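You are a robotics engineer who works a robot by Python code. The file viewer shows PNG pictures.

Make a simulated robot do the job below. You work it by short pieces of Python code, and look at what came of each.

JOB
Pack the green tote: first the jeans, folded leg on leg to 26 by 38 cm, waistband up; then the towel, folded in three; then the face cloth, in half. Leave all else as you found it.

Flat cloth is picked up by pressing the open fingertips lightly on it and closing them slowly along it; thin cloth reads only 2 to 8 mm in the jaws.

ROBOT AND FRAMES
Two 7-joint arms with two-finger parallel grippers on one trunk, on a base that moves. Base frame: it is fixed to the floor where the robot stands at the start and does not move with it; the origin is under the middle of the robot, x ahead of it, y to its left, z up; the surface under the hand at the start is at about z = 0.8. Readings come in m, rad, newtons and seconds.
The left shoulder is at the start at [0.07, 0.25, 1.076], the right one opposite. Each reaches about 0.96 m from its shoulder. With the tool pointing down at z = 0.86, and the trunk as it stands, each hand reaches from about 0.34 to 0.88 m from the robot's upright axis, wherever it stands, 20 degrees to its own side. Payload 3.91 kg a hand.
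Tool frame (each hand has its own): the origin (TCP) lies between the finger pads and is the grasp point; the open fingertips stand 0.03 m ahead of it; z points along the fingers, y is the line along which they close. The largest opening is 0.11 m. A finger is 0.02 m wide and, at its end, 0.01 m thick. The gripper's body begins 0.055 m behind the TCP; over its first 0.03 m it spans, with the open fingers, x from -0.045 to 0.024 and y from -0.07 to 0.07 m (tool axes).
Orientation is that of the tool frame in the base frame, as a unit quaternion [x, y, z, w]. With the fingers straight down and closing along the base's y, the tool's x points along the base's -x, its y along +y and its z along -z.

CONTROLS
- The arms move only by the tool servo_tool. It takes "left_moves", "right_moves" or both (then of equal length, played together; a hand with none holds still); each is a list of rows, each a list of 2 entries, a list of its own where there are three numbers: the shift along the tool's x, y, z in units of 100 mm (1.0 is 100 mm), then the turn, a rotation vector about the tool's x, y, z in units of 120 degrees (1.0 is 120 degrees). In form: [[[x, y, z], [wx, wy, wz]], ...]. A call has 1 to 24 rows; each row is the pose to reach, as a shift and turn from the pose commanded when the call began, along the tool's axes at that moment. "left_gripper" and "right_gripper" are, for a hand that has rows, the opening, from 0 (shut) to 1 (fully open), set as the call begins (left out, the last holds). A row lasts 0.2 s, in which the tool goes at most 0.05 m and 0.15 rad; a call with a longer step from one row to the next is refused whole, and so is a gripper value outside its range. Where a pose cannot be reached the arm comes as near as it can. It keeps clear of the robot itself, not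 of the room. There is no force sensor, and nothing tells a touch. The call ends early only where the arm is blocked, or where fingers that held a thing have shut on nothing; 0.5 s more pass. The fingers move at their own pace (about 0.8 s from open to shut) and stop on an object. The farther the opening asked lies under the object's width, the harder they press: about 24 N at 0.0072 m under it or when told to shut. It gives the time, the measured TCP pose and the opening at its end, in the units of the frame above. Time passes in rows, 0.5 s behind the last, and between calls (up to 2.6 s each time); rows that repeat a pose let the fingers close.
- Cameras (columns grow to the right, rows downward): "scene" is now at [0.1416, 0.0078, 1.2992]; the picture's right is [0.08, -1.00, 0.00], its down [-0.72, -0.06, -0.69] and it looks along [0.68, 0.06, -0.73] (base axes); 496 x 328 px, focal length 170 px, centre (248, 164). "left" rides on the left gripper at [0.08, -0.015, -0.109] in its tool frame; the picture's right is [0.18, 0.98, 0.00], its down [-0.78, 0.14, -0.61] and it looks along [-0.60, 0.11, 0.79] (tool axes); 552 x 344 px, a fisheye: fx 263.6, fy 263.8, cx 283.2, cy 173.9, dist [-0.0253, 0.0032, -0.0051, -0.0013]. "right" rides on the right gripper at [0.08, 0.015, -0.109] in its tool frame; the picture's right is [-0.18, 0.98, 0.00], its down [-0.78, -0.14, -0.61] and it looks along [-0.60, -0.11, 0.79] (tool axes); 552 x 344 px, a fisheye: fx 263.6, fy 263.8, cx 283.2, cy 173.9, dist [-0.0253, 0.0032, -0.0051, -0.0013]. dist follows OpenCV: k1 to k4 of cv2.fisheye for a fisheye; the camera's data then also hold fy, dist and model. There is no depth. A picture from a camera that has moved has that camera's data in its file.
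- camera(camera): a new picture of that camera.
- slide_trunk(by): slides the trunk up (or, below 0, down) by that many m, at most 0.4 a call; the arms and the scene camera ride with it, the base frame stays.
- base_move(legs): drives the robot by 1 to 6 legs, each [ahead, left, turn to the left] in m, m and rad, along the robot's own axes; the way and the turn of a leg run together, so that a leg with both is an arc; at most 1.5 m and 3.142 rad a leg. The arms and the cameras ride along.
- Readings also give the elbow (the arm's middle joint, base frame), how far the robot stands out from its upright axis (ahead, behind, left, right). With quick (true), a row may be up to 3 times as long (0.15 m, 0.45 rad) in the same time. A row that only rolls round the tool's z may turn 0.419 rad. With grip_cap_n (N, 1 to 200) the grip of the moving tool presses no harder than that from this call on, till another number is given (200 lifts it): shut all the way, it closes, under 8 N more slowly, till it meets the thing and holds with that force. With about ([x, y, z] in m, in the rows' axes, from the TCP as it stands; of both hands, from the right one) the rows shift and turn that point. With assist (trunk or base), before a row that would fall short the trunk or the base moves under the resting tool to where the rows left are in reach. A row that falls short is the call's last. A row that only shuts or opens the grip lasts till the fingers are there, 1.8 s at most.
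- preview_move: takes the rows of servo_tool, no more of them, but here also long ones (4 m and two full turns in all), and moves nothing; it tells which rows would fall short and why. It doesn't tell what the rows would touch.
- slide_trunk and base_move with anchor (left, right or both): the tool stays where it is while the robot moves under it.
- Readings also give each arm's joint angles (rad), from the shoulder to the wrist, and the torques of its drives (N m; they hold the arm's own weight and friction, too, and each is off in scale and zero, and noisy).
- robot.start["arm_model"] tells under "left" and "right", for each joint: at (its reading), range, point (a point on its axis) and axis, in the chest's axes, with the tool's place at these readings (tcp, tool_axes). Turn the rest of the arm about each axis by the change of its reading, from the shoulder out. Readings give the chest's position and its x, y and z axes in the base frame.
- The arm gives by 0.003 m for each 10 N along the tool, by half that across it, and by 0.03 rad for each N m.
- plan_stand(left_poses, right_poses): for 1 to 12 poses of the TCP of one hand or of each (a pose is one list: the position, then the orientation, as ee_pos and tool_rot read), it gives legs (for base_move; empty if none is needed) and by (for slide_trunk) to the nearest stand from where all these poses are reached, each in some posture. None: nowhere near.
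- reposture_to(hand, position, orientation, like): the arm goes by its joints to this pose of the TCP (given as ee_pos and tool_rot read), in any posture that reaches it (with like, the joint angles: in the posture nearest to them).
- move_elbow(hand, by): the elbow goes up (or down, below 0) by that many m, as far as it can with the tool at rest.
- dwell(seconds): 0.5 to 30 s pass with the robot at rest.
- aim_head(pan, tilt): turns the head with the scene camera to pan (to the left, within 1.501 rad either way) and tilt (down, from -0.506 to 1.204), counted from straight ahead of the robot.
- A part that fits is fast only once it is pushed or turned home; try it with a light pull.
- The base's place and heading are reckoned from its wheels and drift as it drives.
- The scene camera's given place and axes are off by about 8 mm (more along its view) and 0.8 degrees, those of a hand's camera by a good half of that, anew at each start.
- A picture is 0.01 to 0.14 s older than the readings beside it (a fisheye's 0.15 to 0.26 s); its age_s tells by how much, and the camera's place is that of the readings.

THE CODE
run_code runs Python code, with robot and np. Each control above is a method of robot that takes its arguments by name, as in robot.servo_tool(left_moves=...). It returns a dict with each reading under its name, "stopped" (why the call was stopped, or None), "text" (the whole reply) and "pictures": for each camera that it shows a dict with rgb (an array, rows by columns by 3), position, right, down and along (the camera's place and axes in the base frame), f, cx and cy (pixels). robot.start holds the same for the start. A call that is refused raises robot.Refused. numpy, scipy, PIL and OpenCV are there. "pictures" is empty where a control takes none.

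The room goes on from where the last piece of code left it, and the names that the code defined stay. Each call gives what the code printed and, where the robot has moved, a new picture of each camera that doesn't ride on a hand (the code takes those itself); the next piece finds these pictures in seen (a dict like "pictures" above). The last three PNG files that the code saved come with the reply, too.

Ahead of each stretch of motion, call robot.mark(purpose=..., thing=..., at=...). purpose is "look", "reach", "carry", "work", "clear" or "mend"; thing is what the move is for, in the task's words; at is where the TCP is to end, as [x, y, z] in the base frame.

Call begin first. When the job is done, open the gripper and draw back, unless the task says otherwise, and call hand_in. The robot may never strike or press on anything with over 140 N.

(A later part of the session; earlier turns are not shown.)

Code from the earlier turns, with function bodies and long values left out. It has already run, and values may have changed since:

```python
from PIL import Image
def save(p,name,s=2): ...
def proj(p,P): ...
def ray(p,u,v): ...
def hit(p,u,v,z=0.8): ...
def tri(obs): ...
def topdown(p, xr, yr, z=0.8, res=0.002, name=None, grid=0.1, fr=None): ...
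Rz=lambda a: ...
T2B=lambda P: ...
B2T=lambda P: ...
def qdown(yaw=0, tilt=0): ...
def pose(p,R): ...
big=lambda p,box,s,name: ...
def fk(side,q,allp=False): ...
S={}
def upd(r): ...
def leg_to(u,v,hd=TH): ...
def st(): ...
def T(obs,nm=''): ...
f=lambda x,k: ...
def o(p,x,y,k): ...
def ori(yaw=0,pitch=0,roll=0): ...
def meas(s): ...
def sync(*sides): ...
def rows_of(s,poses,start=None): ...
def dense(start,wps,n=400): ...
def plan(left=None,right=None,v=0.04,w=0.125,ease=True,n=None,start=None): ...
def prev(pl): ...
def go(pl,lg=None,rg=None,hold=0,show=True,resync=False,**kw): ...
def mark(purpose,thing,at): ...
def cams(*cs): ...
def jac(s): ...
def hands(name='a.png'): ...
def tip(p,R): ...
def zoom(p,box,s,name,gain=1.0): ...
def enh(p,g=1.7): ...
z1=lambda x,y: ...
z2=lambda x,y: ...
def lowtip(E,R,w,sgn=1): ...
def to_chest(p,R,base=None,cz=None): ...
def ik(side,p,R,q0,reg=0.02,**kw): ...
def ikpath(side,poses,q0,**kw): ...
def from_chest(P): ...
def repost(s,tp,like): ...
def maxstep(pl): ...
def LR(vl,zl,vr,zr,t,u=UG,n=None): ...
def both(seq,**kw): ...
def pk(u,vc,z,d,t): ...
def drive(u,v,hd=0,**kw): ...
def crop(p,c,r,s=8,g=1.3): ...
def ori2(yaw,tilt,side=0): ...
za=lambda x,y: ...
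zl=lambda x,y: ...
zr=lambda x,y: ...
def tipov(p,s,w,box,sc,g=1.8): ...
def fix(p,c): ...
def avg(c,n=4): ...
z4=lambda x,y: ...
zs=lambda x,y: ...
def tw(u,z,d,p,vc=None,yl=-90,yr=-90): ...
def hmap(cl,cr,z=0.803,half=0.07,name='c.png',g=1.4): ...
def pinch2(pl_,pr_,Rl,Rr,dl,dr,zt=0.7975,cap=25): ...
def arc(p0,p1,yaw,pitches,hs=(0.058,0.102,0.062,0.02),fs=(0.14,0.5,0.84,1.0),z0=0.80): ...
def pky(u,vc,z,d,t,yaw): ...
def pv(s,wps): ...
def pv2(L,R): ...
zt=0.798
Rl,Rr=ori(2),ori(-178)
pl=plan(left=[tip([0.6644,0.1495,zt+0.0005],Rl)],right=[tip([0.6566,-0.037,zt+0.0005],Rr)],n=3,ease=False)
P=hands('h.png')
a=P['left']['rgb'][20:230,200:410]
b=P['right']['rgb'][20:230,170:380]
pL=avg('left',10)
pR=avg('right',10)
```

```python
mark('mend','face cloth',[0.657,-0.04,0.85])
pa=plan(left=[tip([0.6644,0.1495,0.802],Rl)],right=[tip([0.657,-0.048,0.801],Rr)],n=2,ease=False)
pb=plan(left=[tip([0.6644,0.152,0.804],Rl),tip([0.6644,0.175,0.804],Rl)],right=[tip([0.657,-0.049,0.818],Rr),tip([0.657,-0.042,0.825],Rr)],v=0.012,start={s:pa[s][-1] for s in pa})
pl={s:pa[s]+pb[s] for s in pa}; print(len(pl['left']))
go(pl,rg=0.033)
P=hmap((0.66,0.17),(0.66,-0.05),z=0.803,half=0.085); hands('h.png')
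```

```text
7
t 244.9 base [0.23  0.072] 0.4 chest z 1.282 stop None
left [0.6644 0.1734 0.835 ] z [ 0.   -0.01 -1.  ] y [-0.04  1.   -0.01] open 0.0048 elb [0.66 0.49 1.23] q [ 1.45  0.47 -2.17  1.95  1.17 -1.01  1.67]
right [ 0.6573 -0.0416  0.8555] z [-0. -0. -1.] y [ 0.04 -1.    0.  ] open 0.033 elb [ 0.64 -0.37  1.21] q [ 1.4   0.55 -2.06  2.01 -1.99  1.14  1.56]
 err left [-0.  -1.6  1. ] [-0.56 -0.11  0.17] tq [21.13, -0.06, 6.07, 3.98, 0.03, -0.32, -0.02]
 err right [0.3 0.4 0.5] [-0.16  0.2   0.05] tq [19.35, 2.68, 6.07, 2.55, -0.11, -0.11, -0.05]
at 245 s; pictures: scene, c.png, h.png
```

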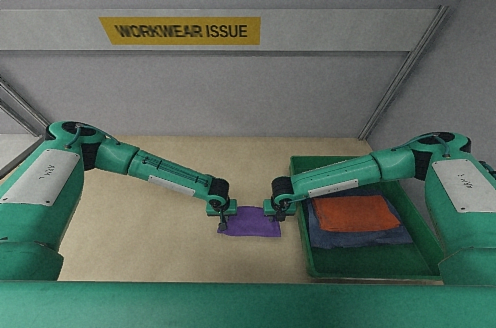

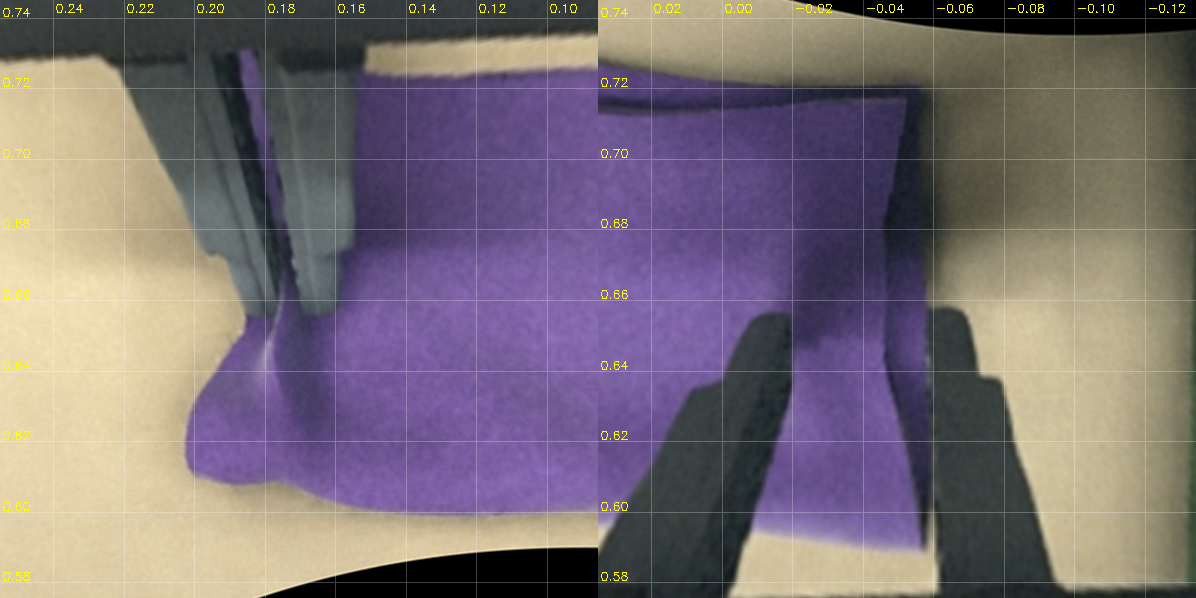

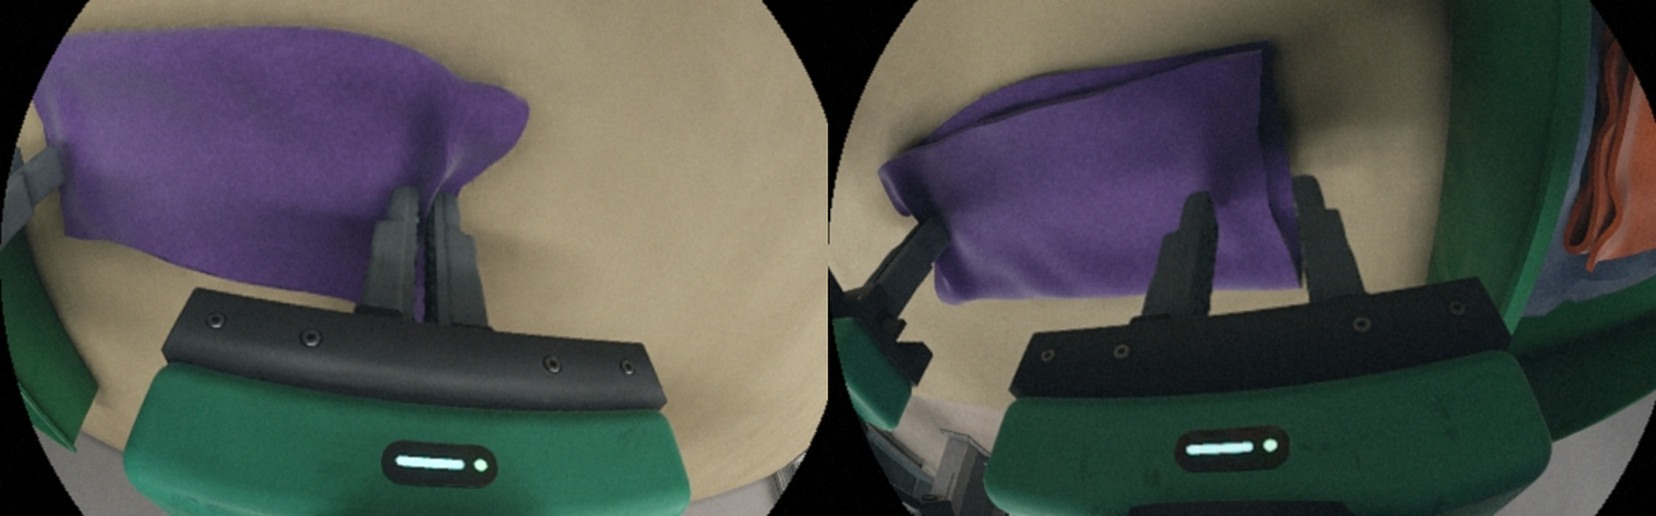

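```python
pR=avg('right',6); pS=avg('scene',6)
ims=[]
for z in (0.87,0.88,0.89):
    a=topdown(enh(pR,2.2),(0.62,0.70),(-0.17,-0.09),fr=T2B,res=0.08/300,grid=0.01,z=z)[:298,:298]
    b=topdown(enh(pS,1.8),(0.52,0.60),(-0.17,-0.09),fr=T2B,res=0.08/300,grid=0.01,z=z)[:298,:298]
    c=topdown(enh(pR,2.2),(0.54,0.62),(-0.17,-0.09),fr=T2B,res=0.08/300,grid=0.01,z=z)[:298,:298]
    ims.append(np.vstack([a,b]))
Image.fromarray(np.hstack(ims)).resize((1341,894)).save('c.png')
print(B2T(pR['position']),B2T(pS['position']))
```

```text
[ 0.73923985 -0.05221397  0.9649    ] [0.37089838 0.07125172 1.5024    ]
at 245 s; pictures: c.png
```

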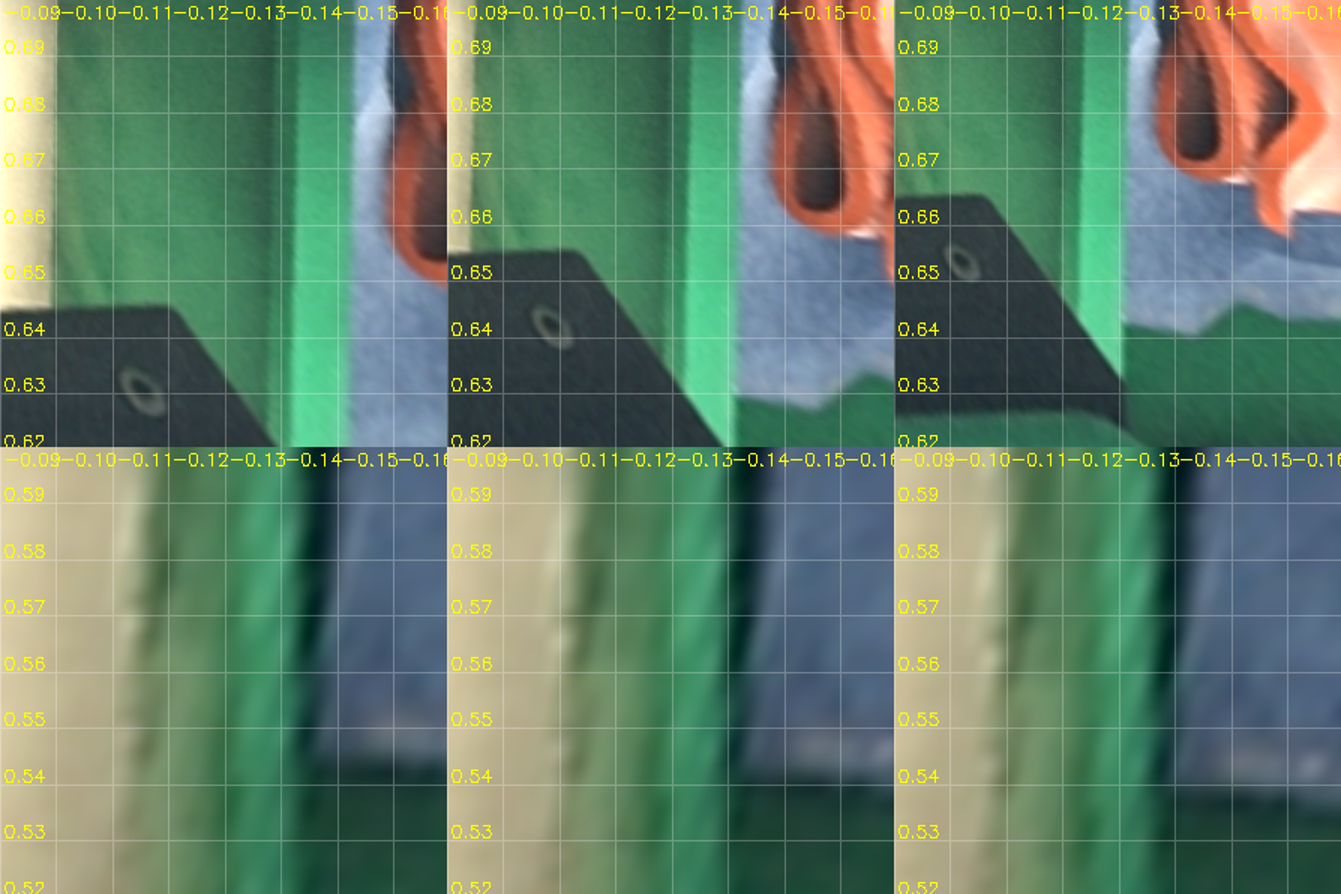

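```python
mark('mend','face cloth',[0.657,-0.03,0.828])
Rr5=ori(-178,0,5)
pl=plan(right=[tip([0.657,-0.042,0.812],ori(-178,0,4)),tip([0.657,-0.042,0.7985],Rr5)],v=0.015)
go(pl,rg=0.040)
pl=plan(right=[tip([0.6566,-0.028,0.798],Rr5)],n=3,ease=False)
go(pl,rg=0,hold=1,grip_cap_n=25)
P=hands('h.png'); pR=avg('right',8); zoom(pR,(220,20,380,220),5,'b.png',3.0)
```

```text
t 246.0 base [0.23  0.072] 0.4 chest z 1.2804 stop None
left [0.6645 0.1737 0.8353] z [ 0.   -0.01 -1.  ] y [-0.04  1.   -0.01] open 0.0048 elb [0.66 0.49 1.23] q [ 1.45  0.47 -2.17  1.95  1.17 -1.02  1.67]
right [ 0.6573 -0.0444  0.8315] z [-0.    0.09 -1.  ] y [ 0.04 -1.   -0.09] open 0.0398 elb [ 0.63 -0.39  1.2 ] q [ 1.35  0.59 -2.07  1.99 -2.04  1.02  1.52]
 err right [0.3 0.3 3.1] [0.01 0.03 0.15] tq [16.74, 2.74, 4.47, 1.78, -0.3, -0.22, -0.07]
t 247.1 base [0.23  0.072] 0.4 chest z 1.2803 stop None
left [0.6644 0.1737 0.8352] z [ 0.   -0.01 -1.  ] y [-0.04  1.   -0.01] open 0.0048 elb [0.66 0.49 1.22] q [ 1.45  0.47 -2.17  1.95  1.18 -1.02  1.67]
right [ 0.6575 -0.0298  0.8326] z [ 0.    0.09 -1.  ] y [ 0.03 -1.   -0.09] open 0.0082 elb [ 0.64 -0.38  1.19] q [ 1.34  0.56 -2.06  1.98 -2.03  1.03  1.55]
 err right [0.9 0.8 4.7] [ 0.03 -0.07 -0.08] tq [15.43, 1.86, 3.73, 0.61, -0.33, -0.4, -0.01]
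at 247 s; pictures: scene, h.png, b.png
```

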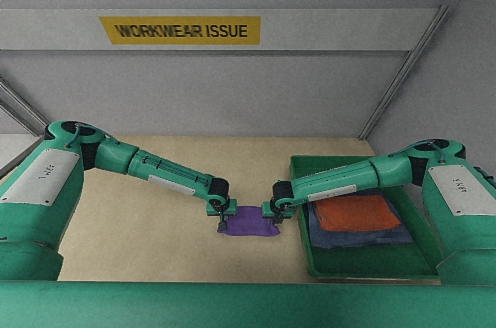

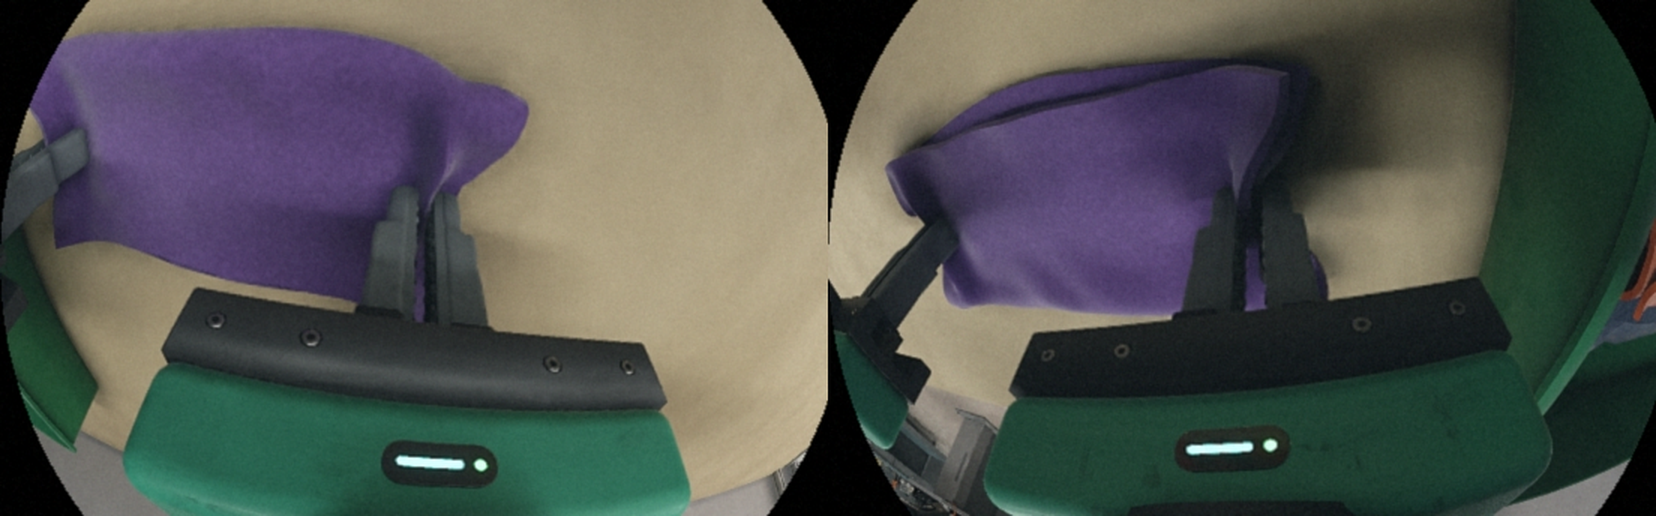

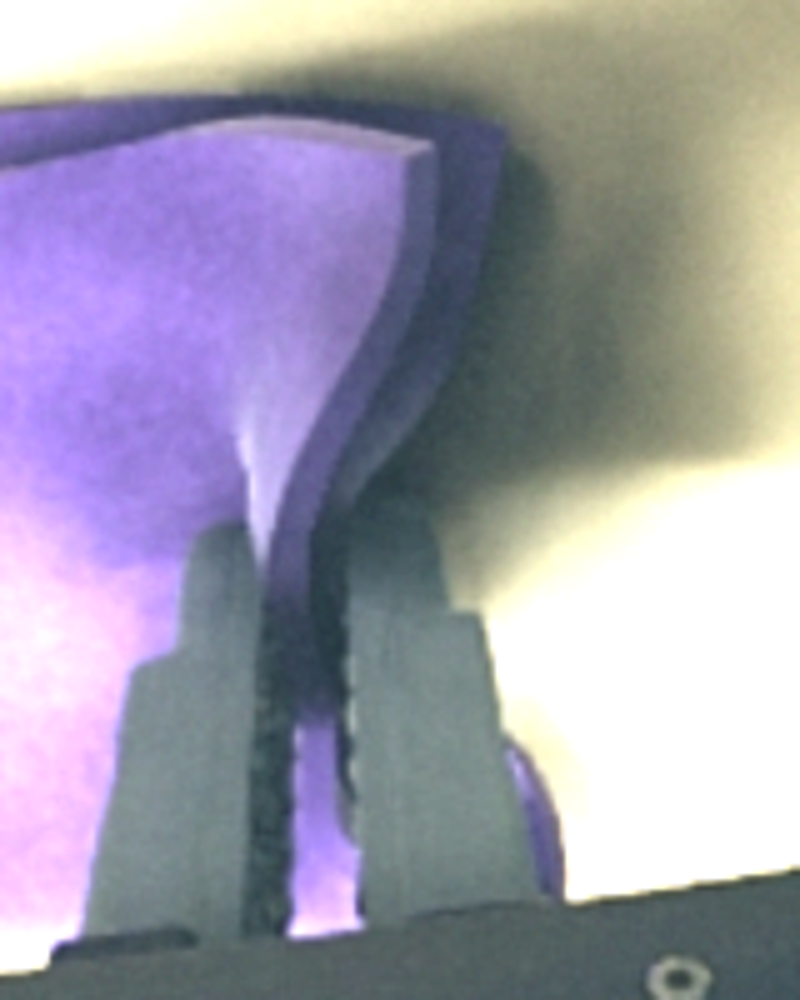

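```python
mark('carry','face cloth',[0.687,-0.354,0.88])
pl=plan(left=[tip([0.6644,0.173,0.825],ori(2,0,-3)),tip([0.664,0.172,0.848],ori(2,0,-6))],right=[tip([0.6566,-0.028,0.822],ori(-178,0,5)),tip([0.657,-0.028,0.848],ori(-178,0,6))],v=0.018)
go(pl)
P=hands('h.png'); pR=avg('right',8); zoom(pR,(10,40,230,250),5,'a.png',1.8)
pS=avg('scene',6); zoom(pS,(190,170,310,260),8,'b.png',1.4)
```

```text
t 248.3 base [0.23  0.072] 0.4 chest z 1.2813 stop None
left [0.6636 0.1755 0.8777] z [ 0.   -0.11 -0.99] y [-0.04  0.99 -0.11] open 0.0048 elb [0.64 0.52 1.25] q [ 1.5   0.56 -2.12  2.04  1.21 -0.98  1.63]
right [ 0.6567 -0.0301  0.8794] z [-0.   0.1 -1. ] y [ 0.03 -0.99 -0.1 ] open 0.0068 elb [ 0.64 -0.39  1.22] q [ 1.42  0.6  -2.03  2.06 -1.96  1.07  1.55]
 err left [-0.4  0.4 -0.1] [-0.3  -0.04  0.25] tq [22.63, -0.56, 8.1, 4.87, 0.01, 0.02, 0.06]
 err right [-0.3  1.   1.6] [-0.29  0.06 -0.09] tq [18.73, 2.12, 5.68, 1.83, -0.18, -0.09, -0.03]
at 248 s; pictures: scene, h.png, a.png, b.png
```

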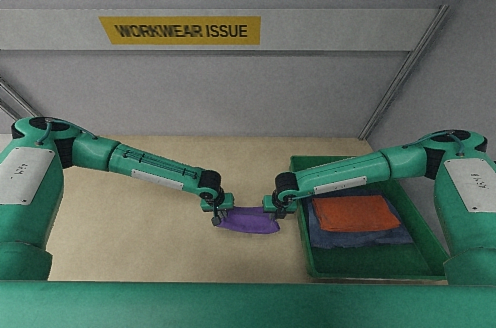

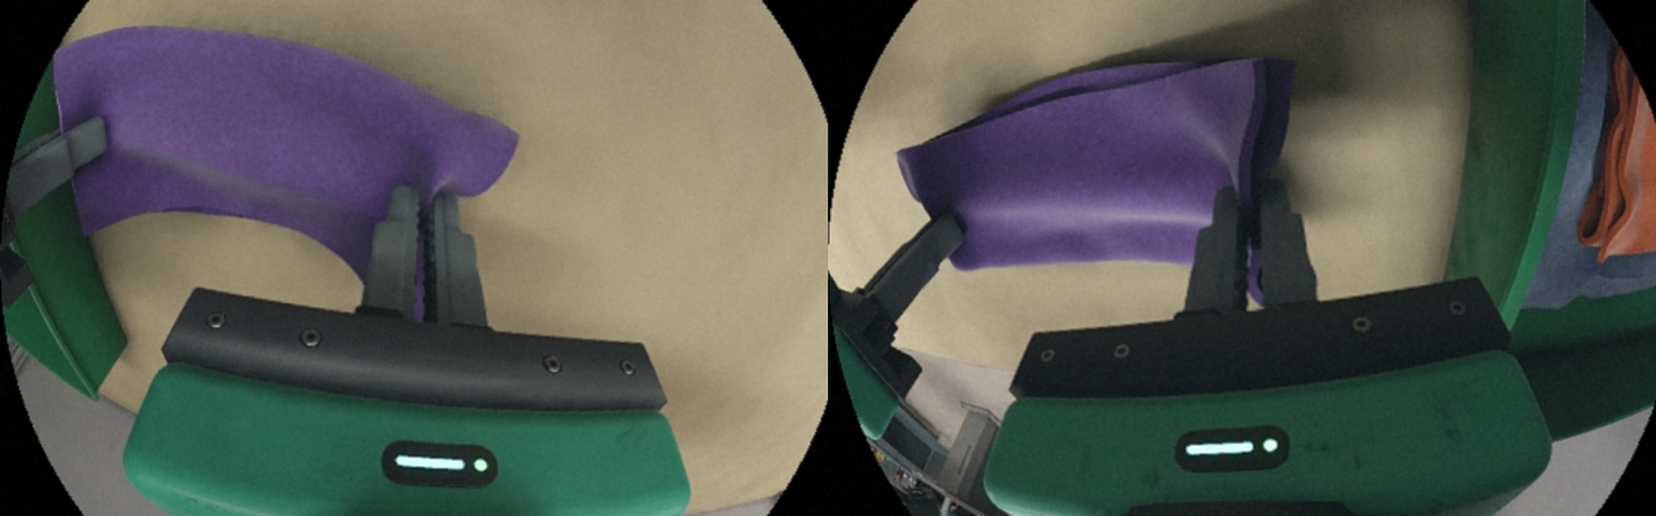

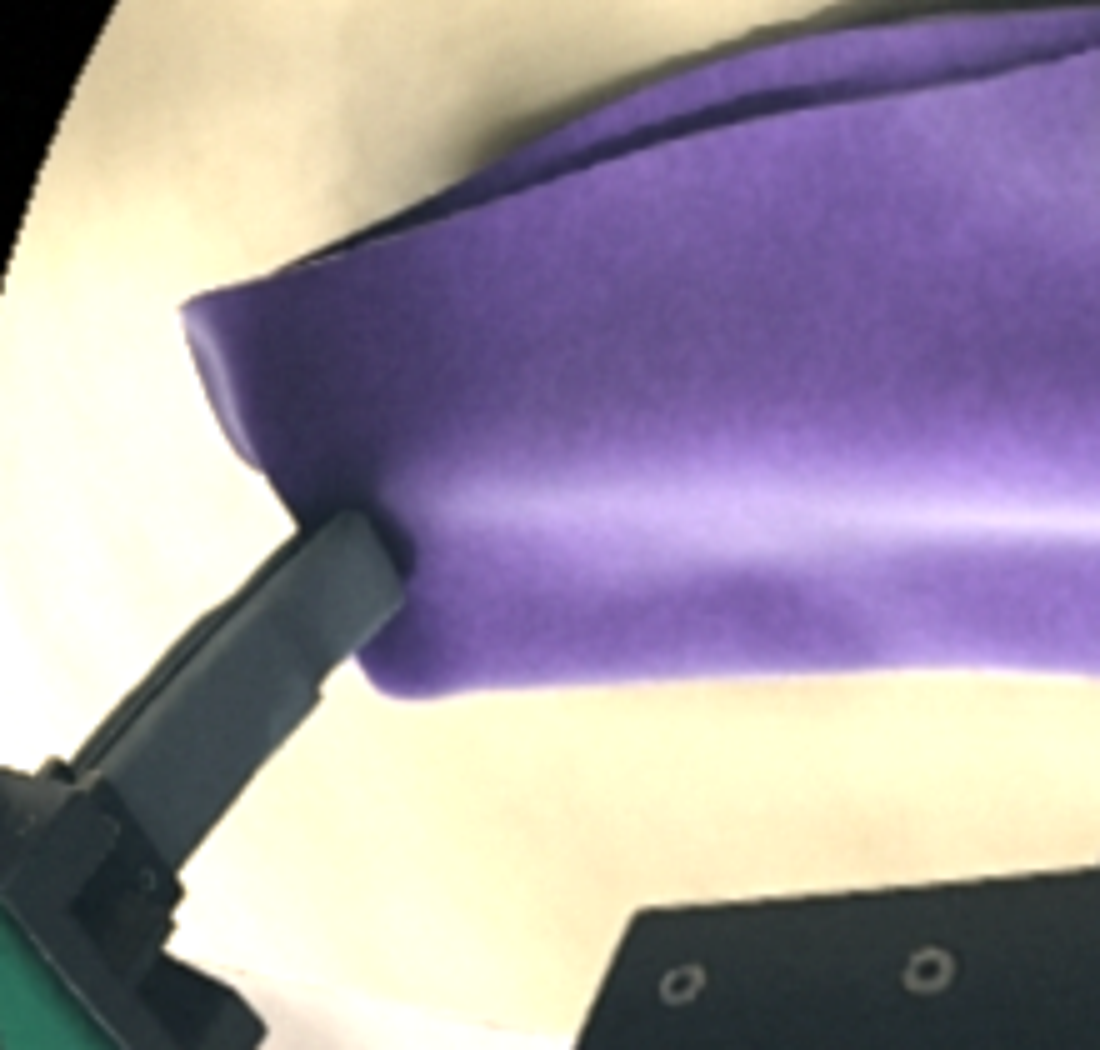

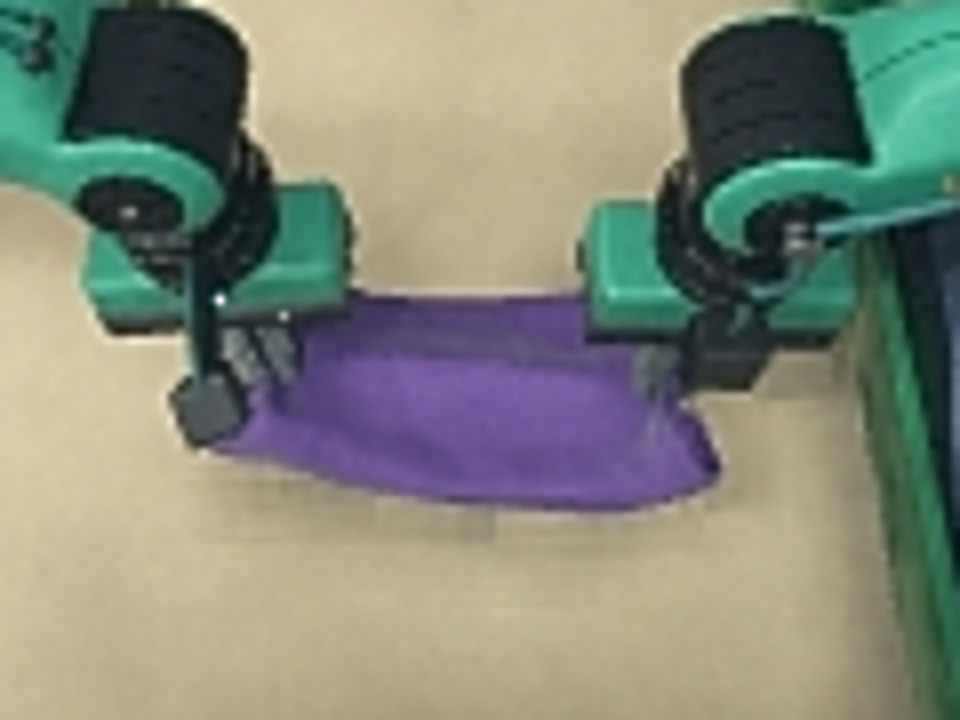

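```python
pL=avg('left',10)
topdown(enh(pL,1.4),(0.56,0.80),(0.06,0.30),fr=T2B,res=0.24/700,grid=0.02,z=0.802,name='c.png')
zoom(pL,(220,40,380,230),5,'a.png',1.7)
print(B2T(pL['position']))
```

```text
[0.58362165 0.16921529 0.9884    ]
at 248 s; pictures: c.png, a.png
```

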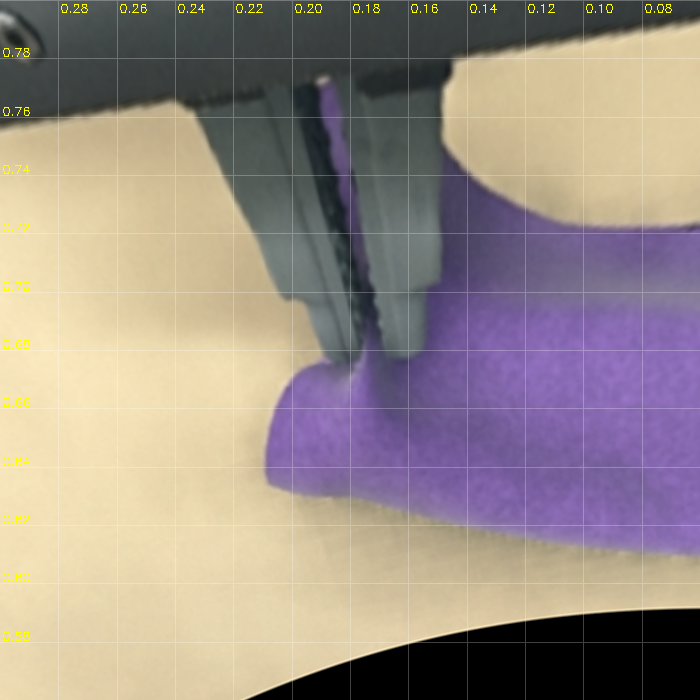

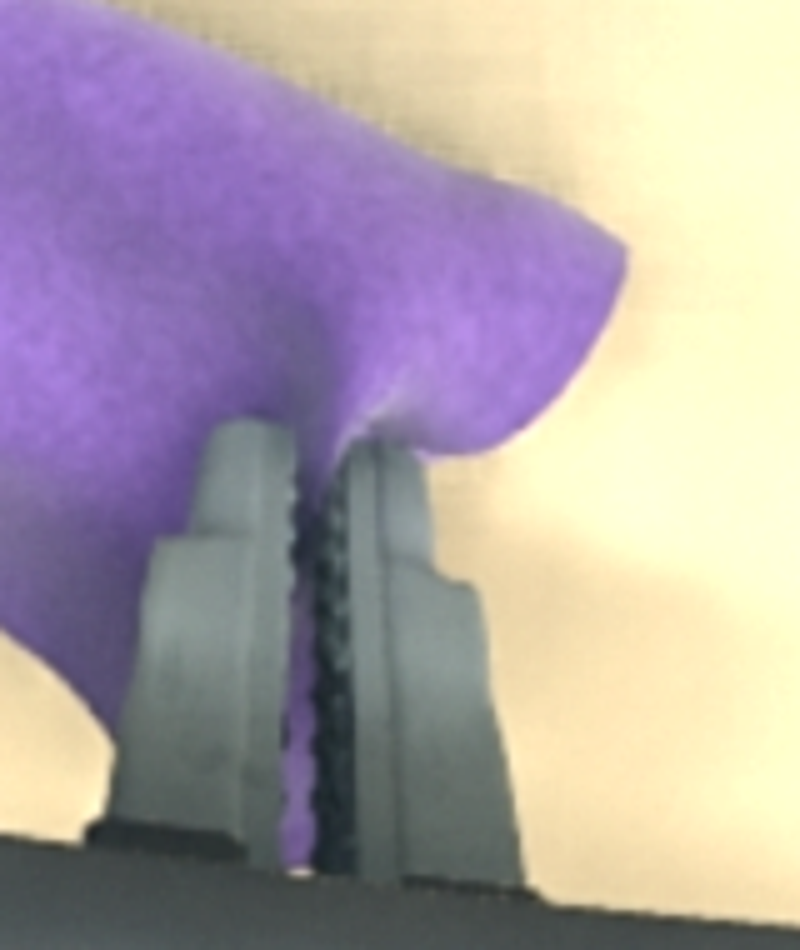

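```python
pl=both([pky(0.664,0.07,0.90,0.199,8,1.2),pky(0.672,0.05,0.965,0.199,10,0)],v=0.025)
r=prev(pl); print(len(pl['left']))
if 'every row' in r['text']:
    go(pl)
    P=hands('h.png'); pR=avg('right',8); zoom(pR,(10,20,330,250),4,'a.png',1.8)
    pS=avg('scene',6); zoom(pS,(190,155,310,245),8,'b.png',1.4)
```

```text
every row is in reach
6
t 250.3 base [0.23  0.072] 0.4 chest z 1.2803 stop None
left [0.6721 0.1558 0.9948] z [-0.   -0.18 -0.98] y [-0.    0.98 -0.18] open 0.0044 elb [0.64 0.53 1.31] q [ 1.69  0.61 -1.99  2.15  1.46 -1.04  1.53]
right [ 0.6718 -0.054   0.9953] z [ 0.    0.17 -0.98] y [ 0.   -0.98 -0.17] open 0.0068 elb [ 0.61 -0.44  1.29] q [ 1.61  0.76 -1.91  2.19 -1.72  1.13  1.44]
 err left [0.1 1.  0.3] [-0.28  0.17 -0.02] tq [22.01, -0.57, 9.56, 2.72, -0.04, 0.18, -0.03]
 err right [-0.2  0.7  0.8] [ 0.04 -0.1   0.1 ] tq [17.78, 1.32, 6.86, 0.56, -0.17, -0.4, -0.02]
at 251 s; pictures: scene, h.png, a.png, b.png
```

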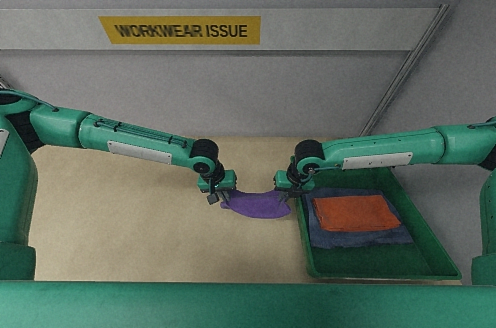

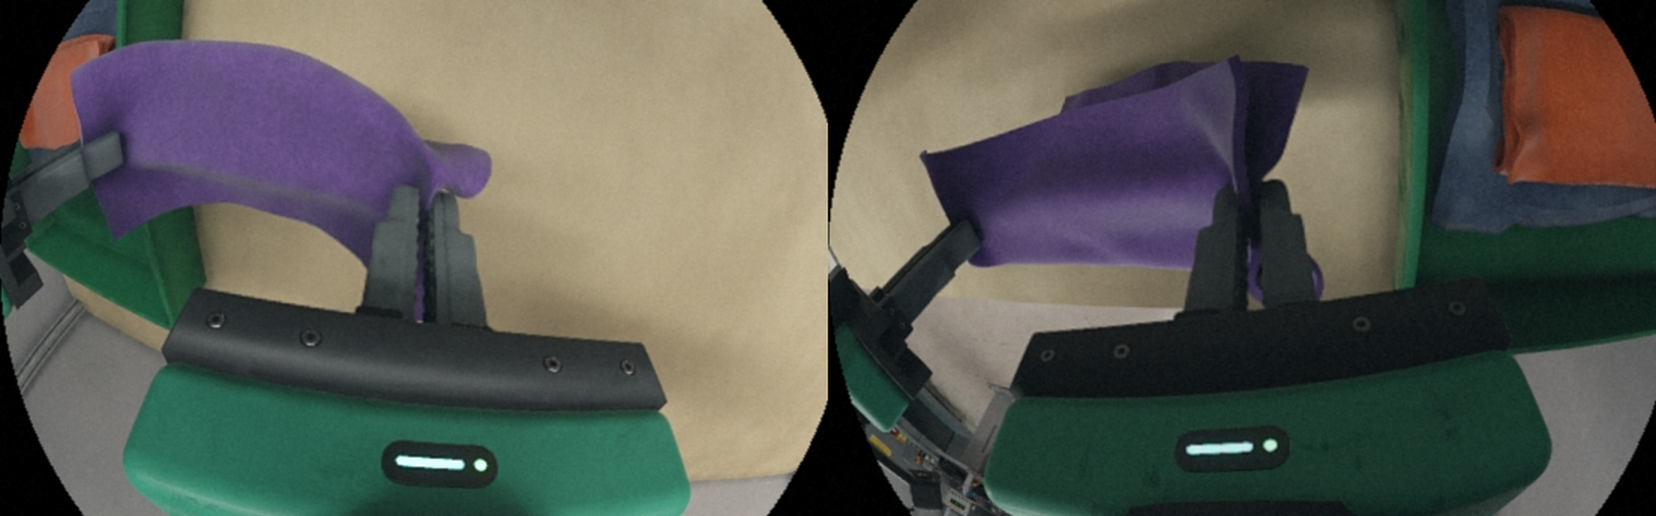

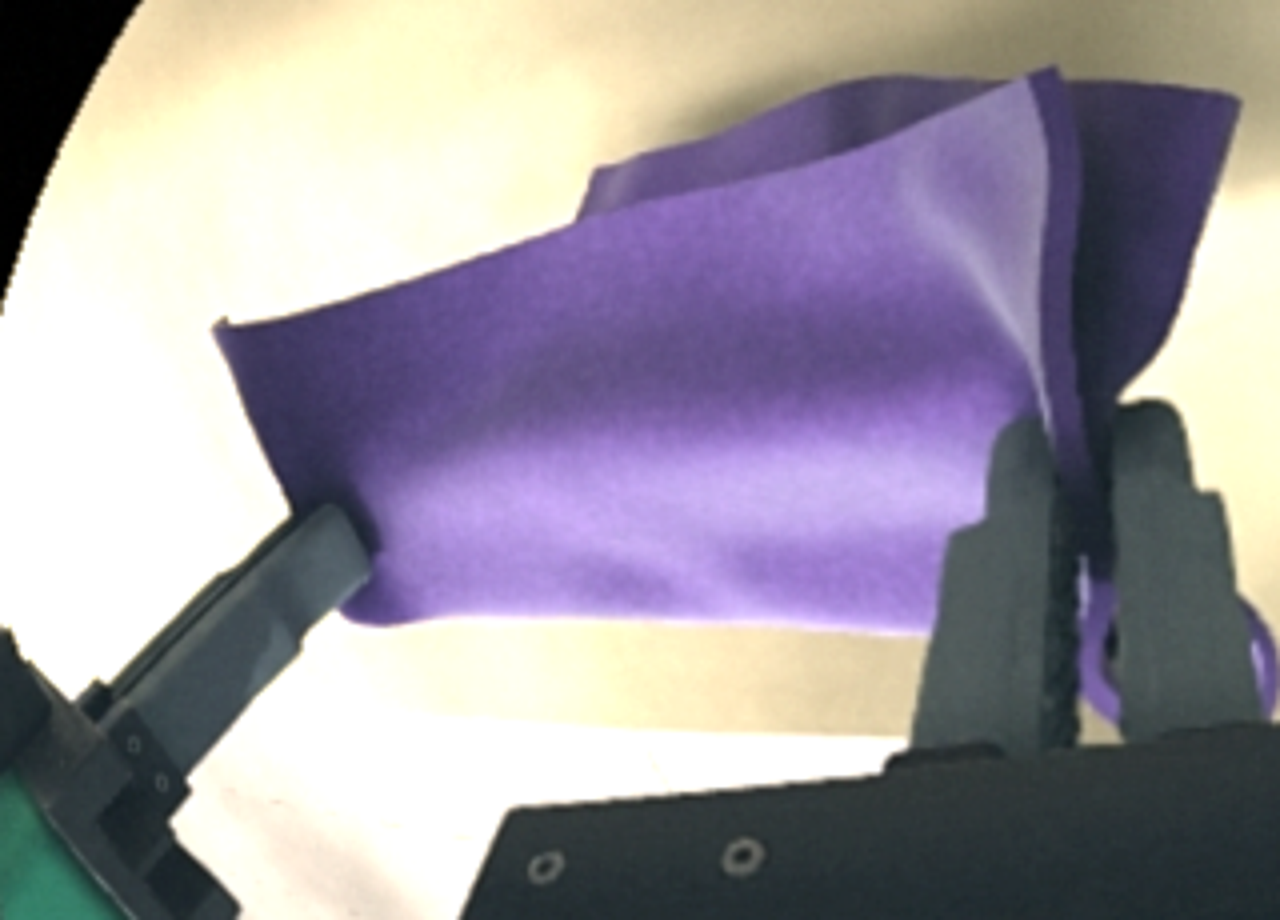

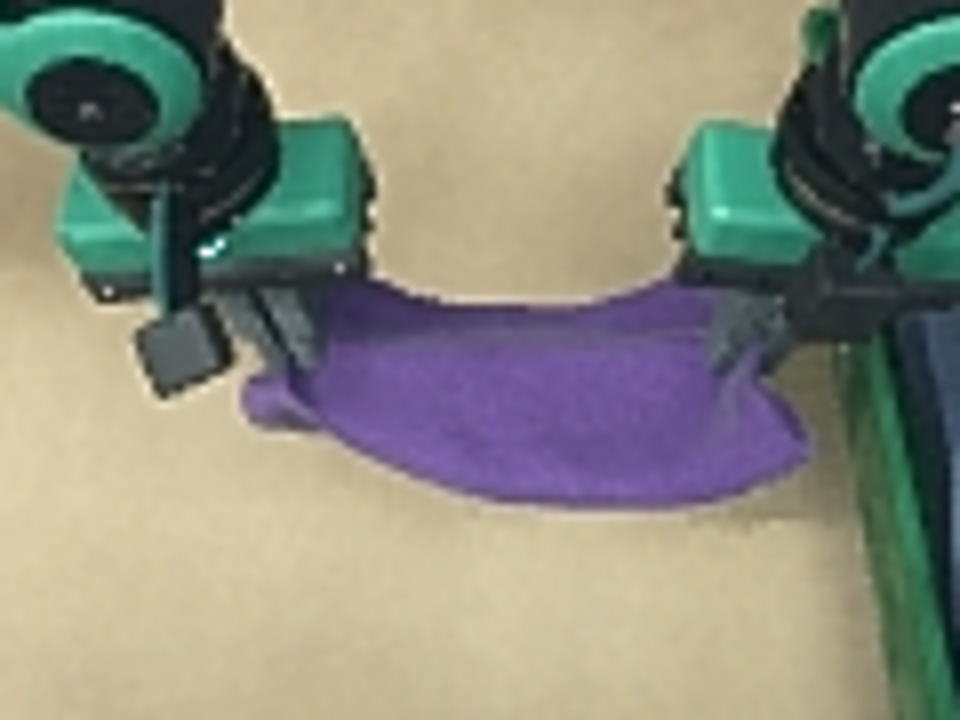

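```python
for z in (0.802,0.82,0.84,0.86,0.88):
    print(z,np.round(B2T(hit(pR,160,62.5,z)),3))
pL=avg('left',8)
print('near-left fold corner',T(pL,(490/1.5,155/1.5),pS,(190+245/8,155+395/8)) if False else '')
topdown(enh(pR,1.6),(0.55,0.85),(-0.1,0.26),fr=T2B,res=0.0004,grid=0.02,z=0.802,name='c.png')
```

```text
0.802 [0.713 0.148 0.802]
0.82 [0.715 0.134 0.82 ]
0.84 [0.718 0.118 0.84 ]
0.86 [0.721 0.103 0.86 ]
0.88 [0.723 0.087 0.88 ]
near-left fold corner
at 251 s; pictures: c.png
```

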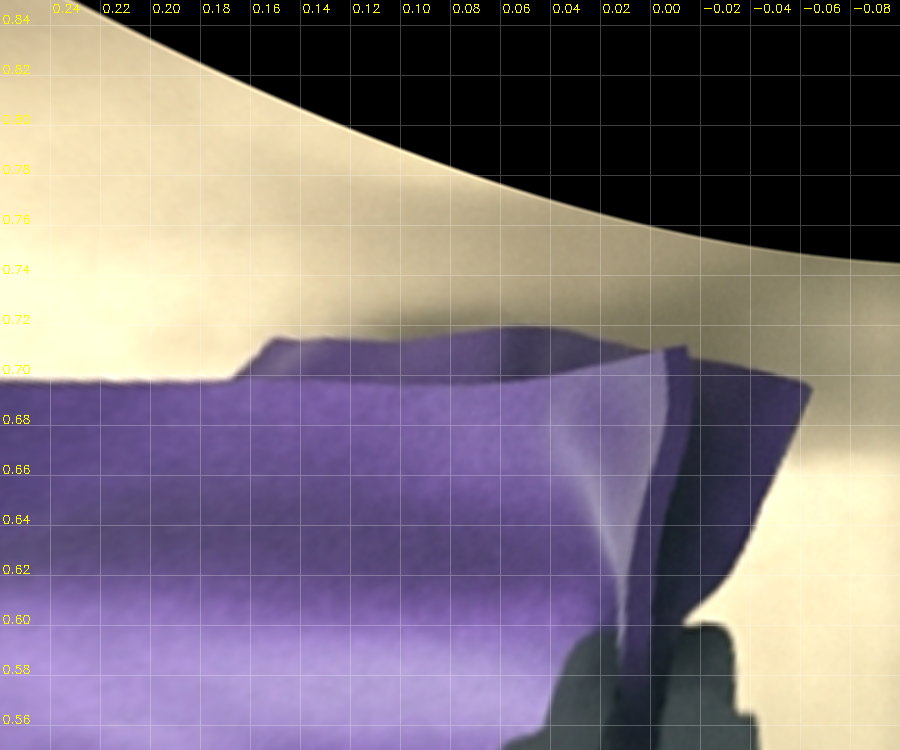

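```python
mark('mend','face cloth',[0.622,0.06,0.835])
pl=both([pk(0.642,0.053,0.918,0.199,8),pk(0.622,0.058,0.862,0.200,6),pk(0.622,0.062,0.806,0.201,5)],v=0.022)
r=prev(pl); print(len(pl['left']))
if 'every row' in r['text']:
    go(pl)
    P=hands('h.png'); pR=avg('right',8); zoom(pR,(10,10,340,250),4,'a.png',1.8)
    P=hmap((0.63,0.15),(0.63,-0.03),z=0.803,half=0.09)
```

```text
every row is in reach
9
t 252.8 base [0.23  0.072] 0.4 chest z 1.2816 stop None
left [0.6217 0.1644 0.8366] z [ 0.  -0.1 -1. ] y [-0.   1.  -0.1] open 0.0044 elb [0.65 0.5  1.21] q [ 1.41  0.5  -2.17  2.06  1.05 -0.97  1.75]
right [ 0.6224 -0.0412  0.8373] z [-0.    0.09 -1.  ] y [-0.   -1.   -0.09] open 0.0068 elb [ 0.63 -0.39  1.19] q [ 1.33  0.6  -2.08  2.08 -2.11  1.04  1.66]
 err left [-0.3 -0.7  0.7] [-0.56 -0.16  0.18] tq [21.37, -0.29, 7.56, 5.7, 0.05, -0.06, 0.04]
 err right [ 0.4 -0.1  1.4] [ 0.33  0.13 -0.05] tq [17.18, 2.99, 5.12, 2.72, -0.22, -0.13, -0.04]
at 253 s; pictures: scene, h.png, a.png, c.png
```

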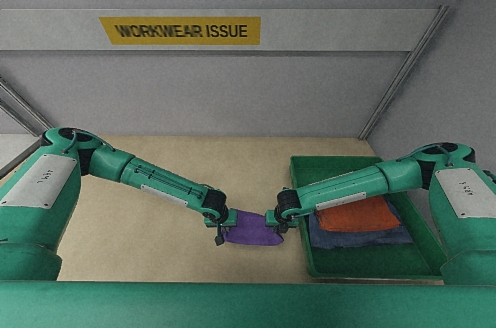

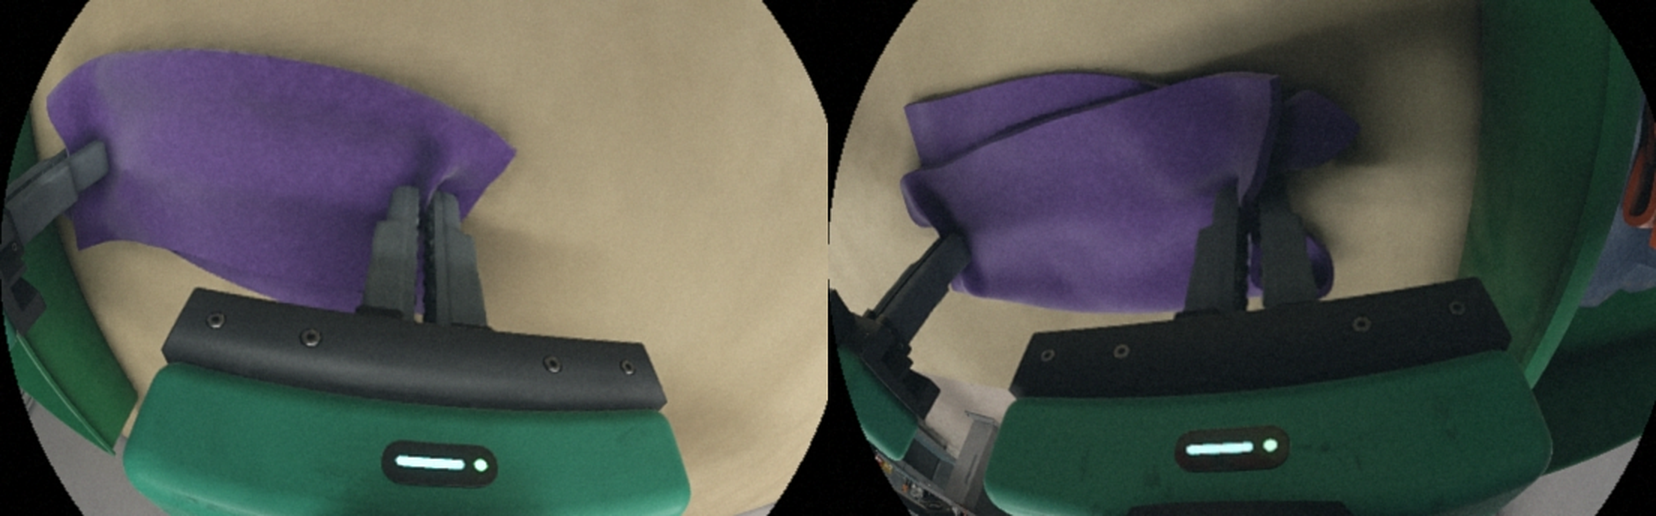

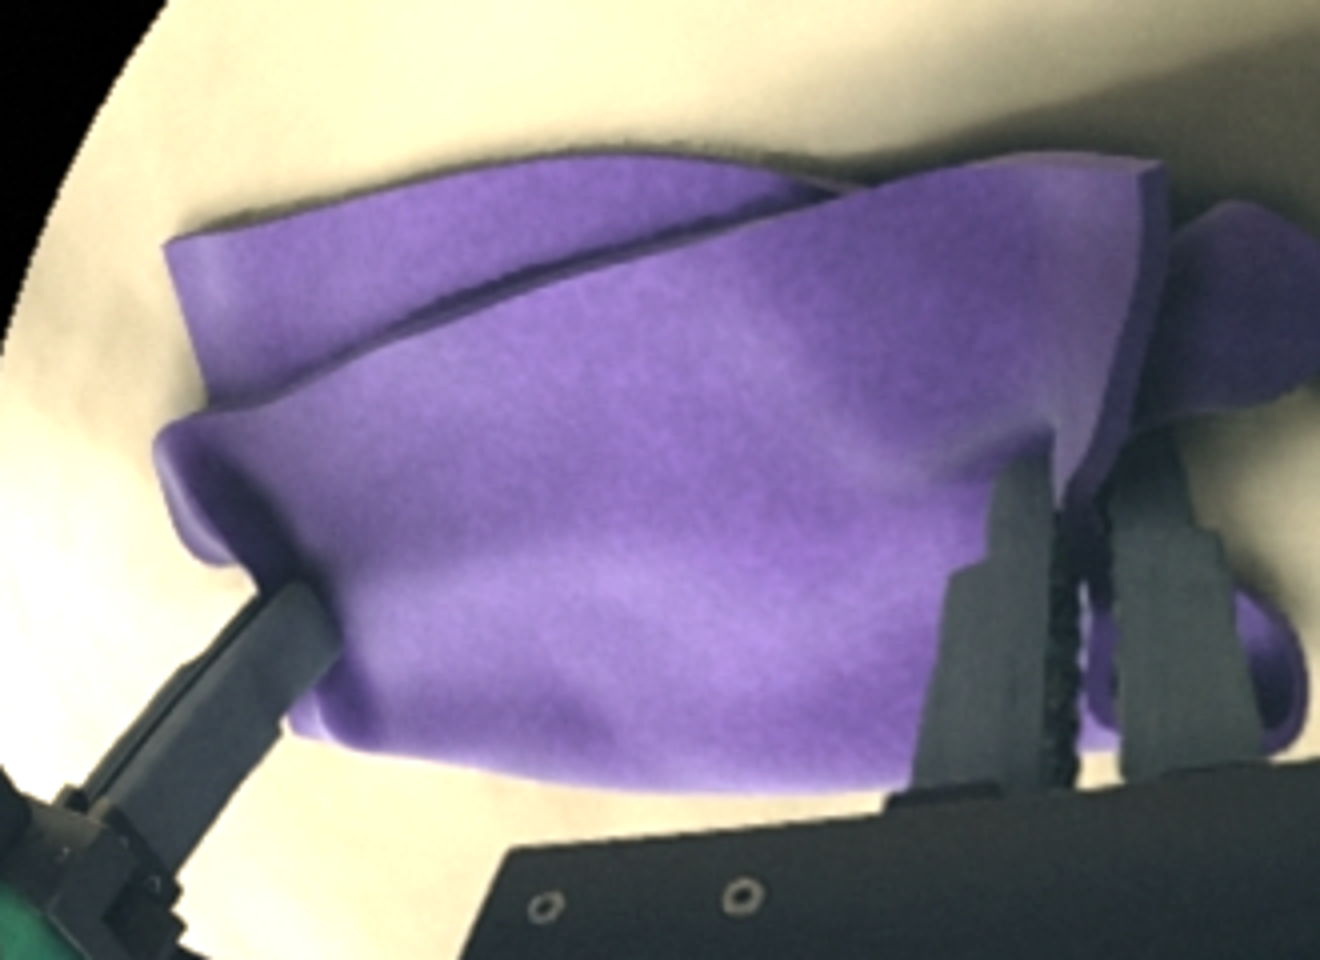

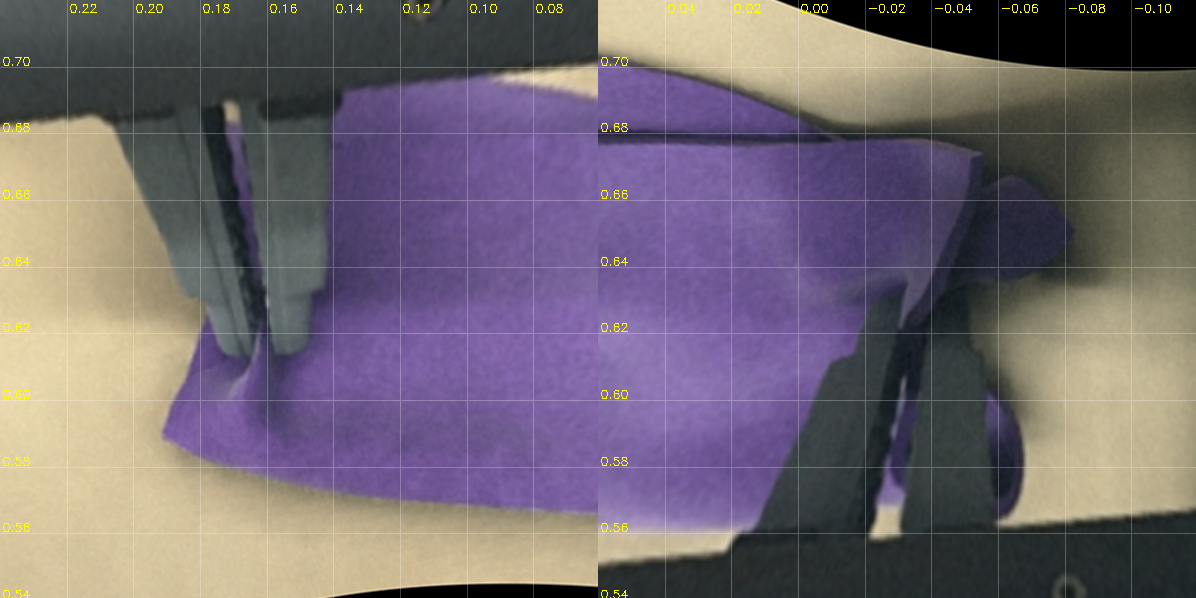

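```python
pR=avg('right',10); pL=avg('left',10); pS=avg('scene',10)
topdown(enh(pR,1.7),(0.53,0.77),(-0.12,0.24),fr=T2B,res=0.0004,grid=0.02,z=0.803,name='a.png')
topdown(enh(pL,1.5),(0.53,0.77),(-0.12,0.24),fr=T2B,res=0.0004,grid=0.02,z=0.803,name='b.png')
topdown(enh(pS,1.4),(0.53,0.77),(-0.12,0.24),fr=T2B,res=0.0004,grid=0.02,z=0.803,name='c.png')
```

```text
at 253 s; pictures: a.png, b.png, c.png
```

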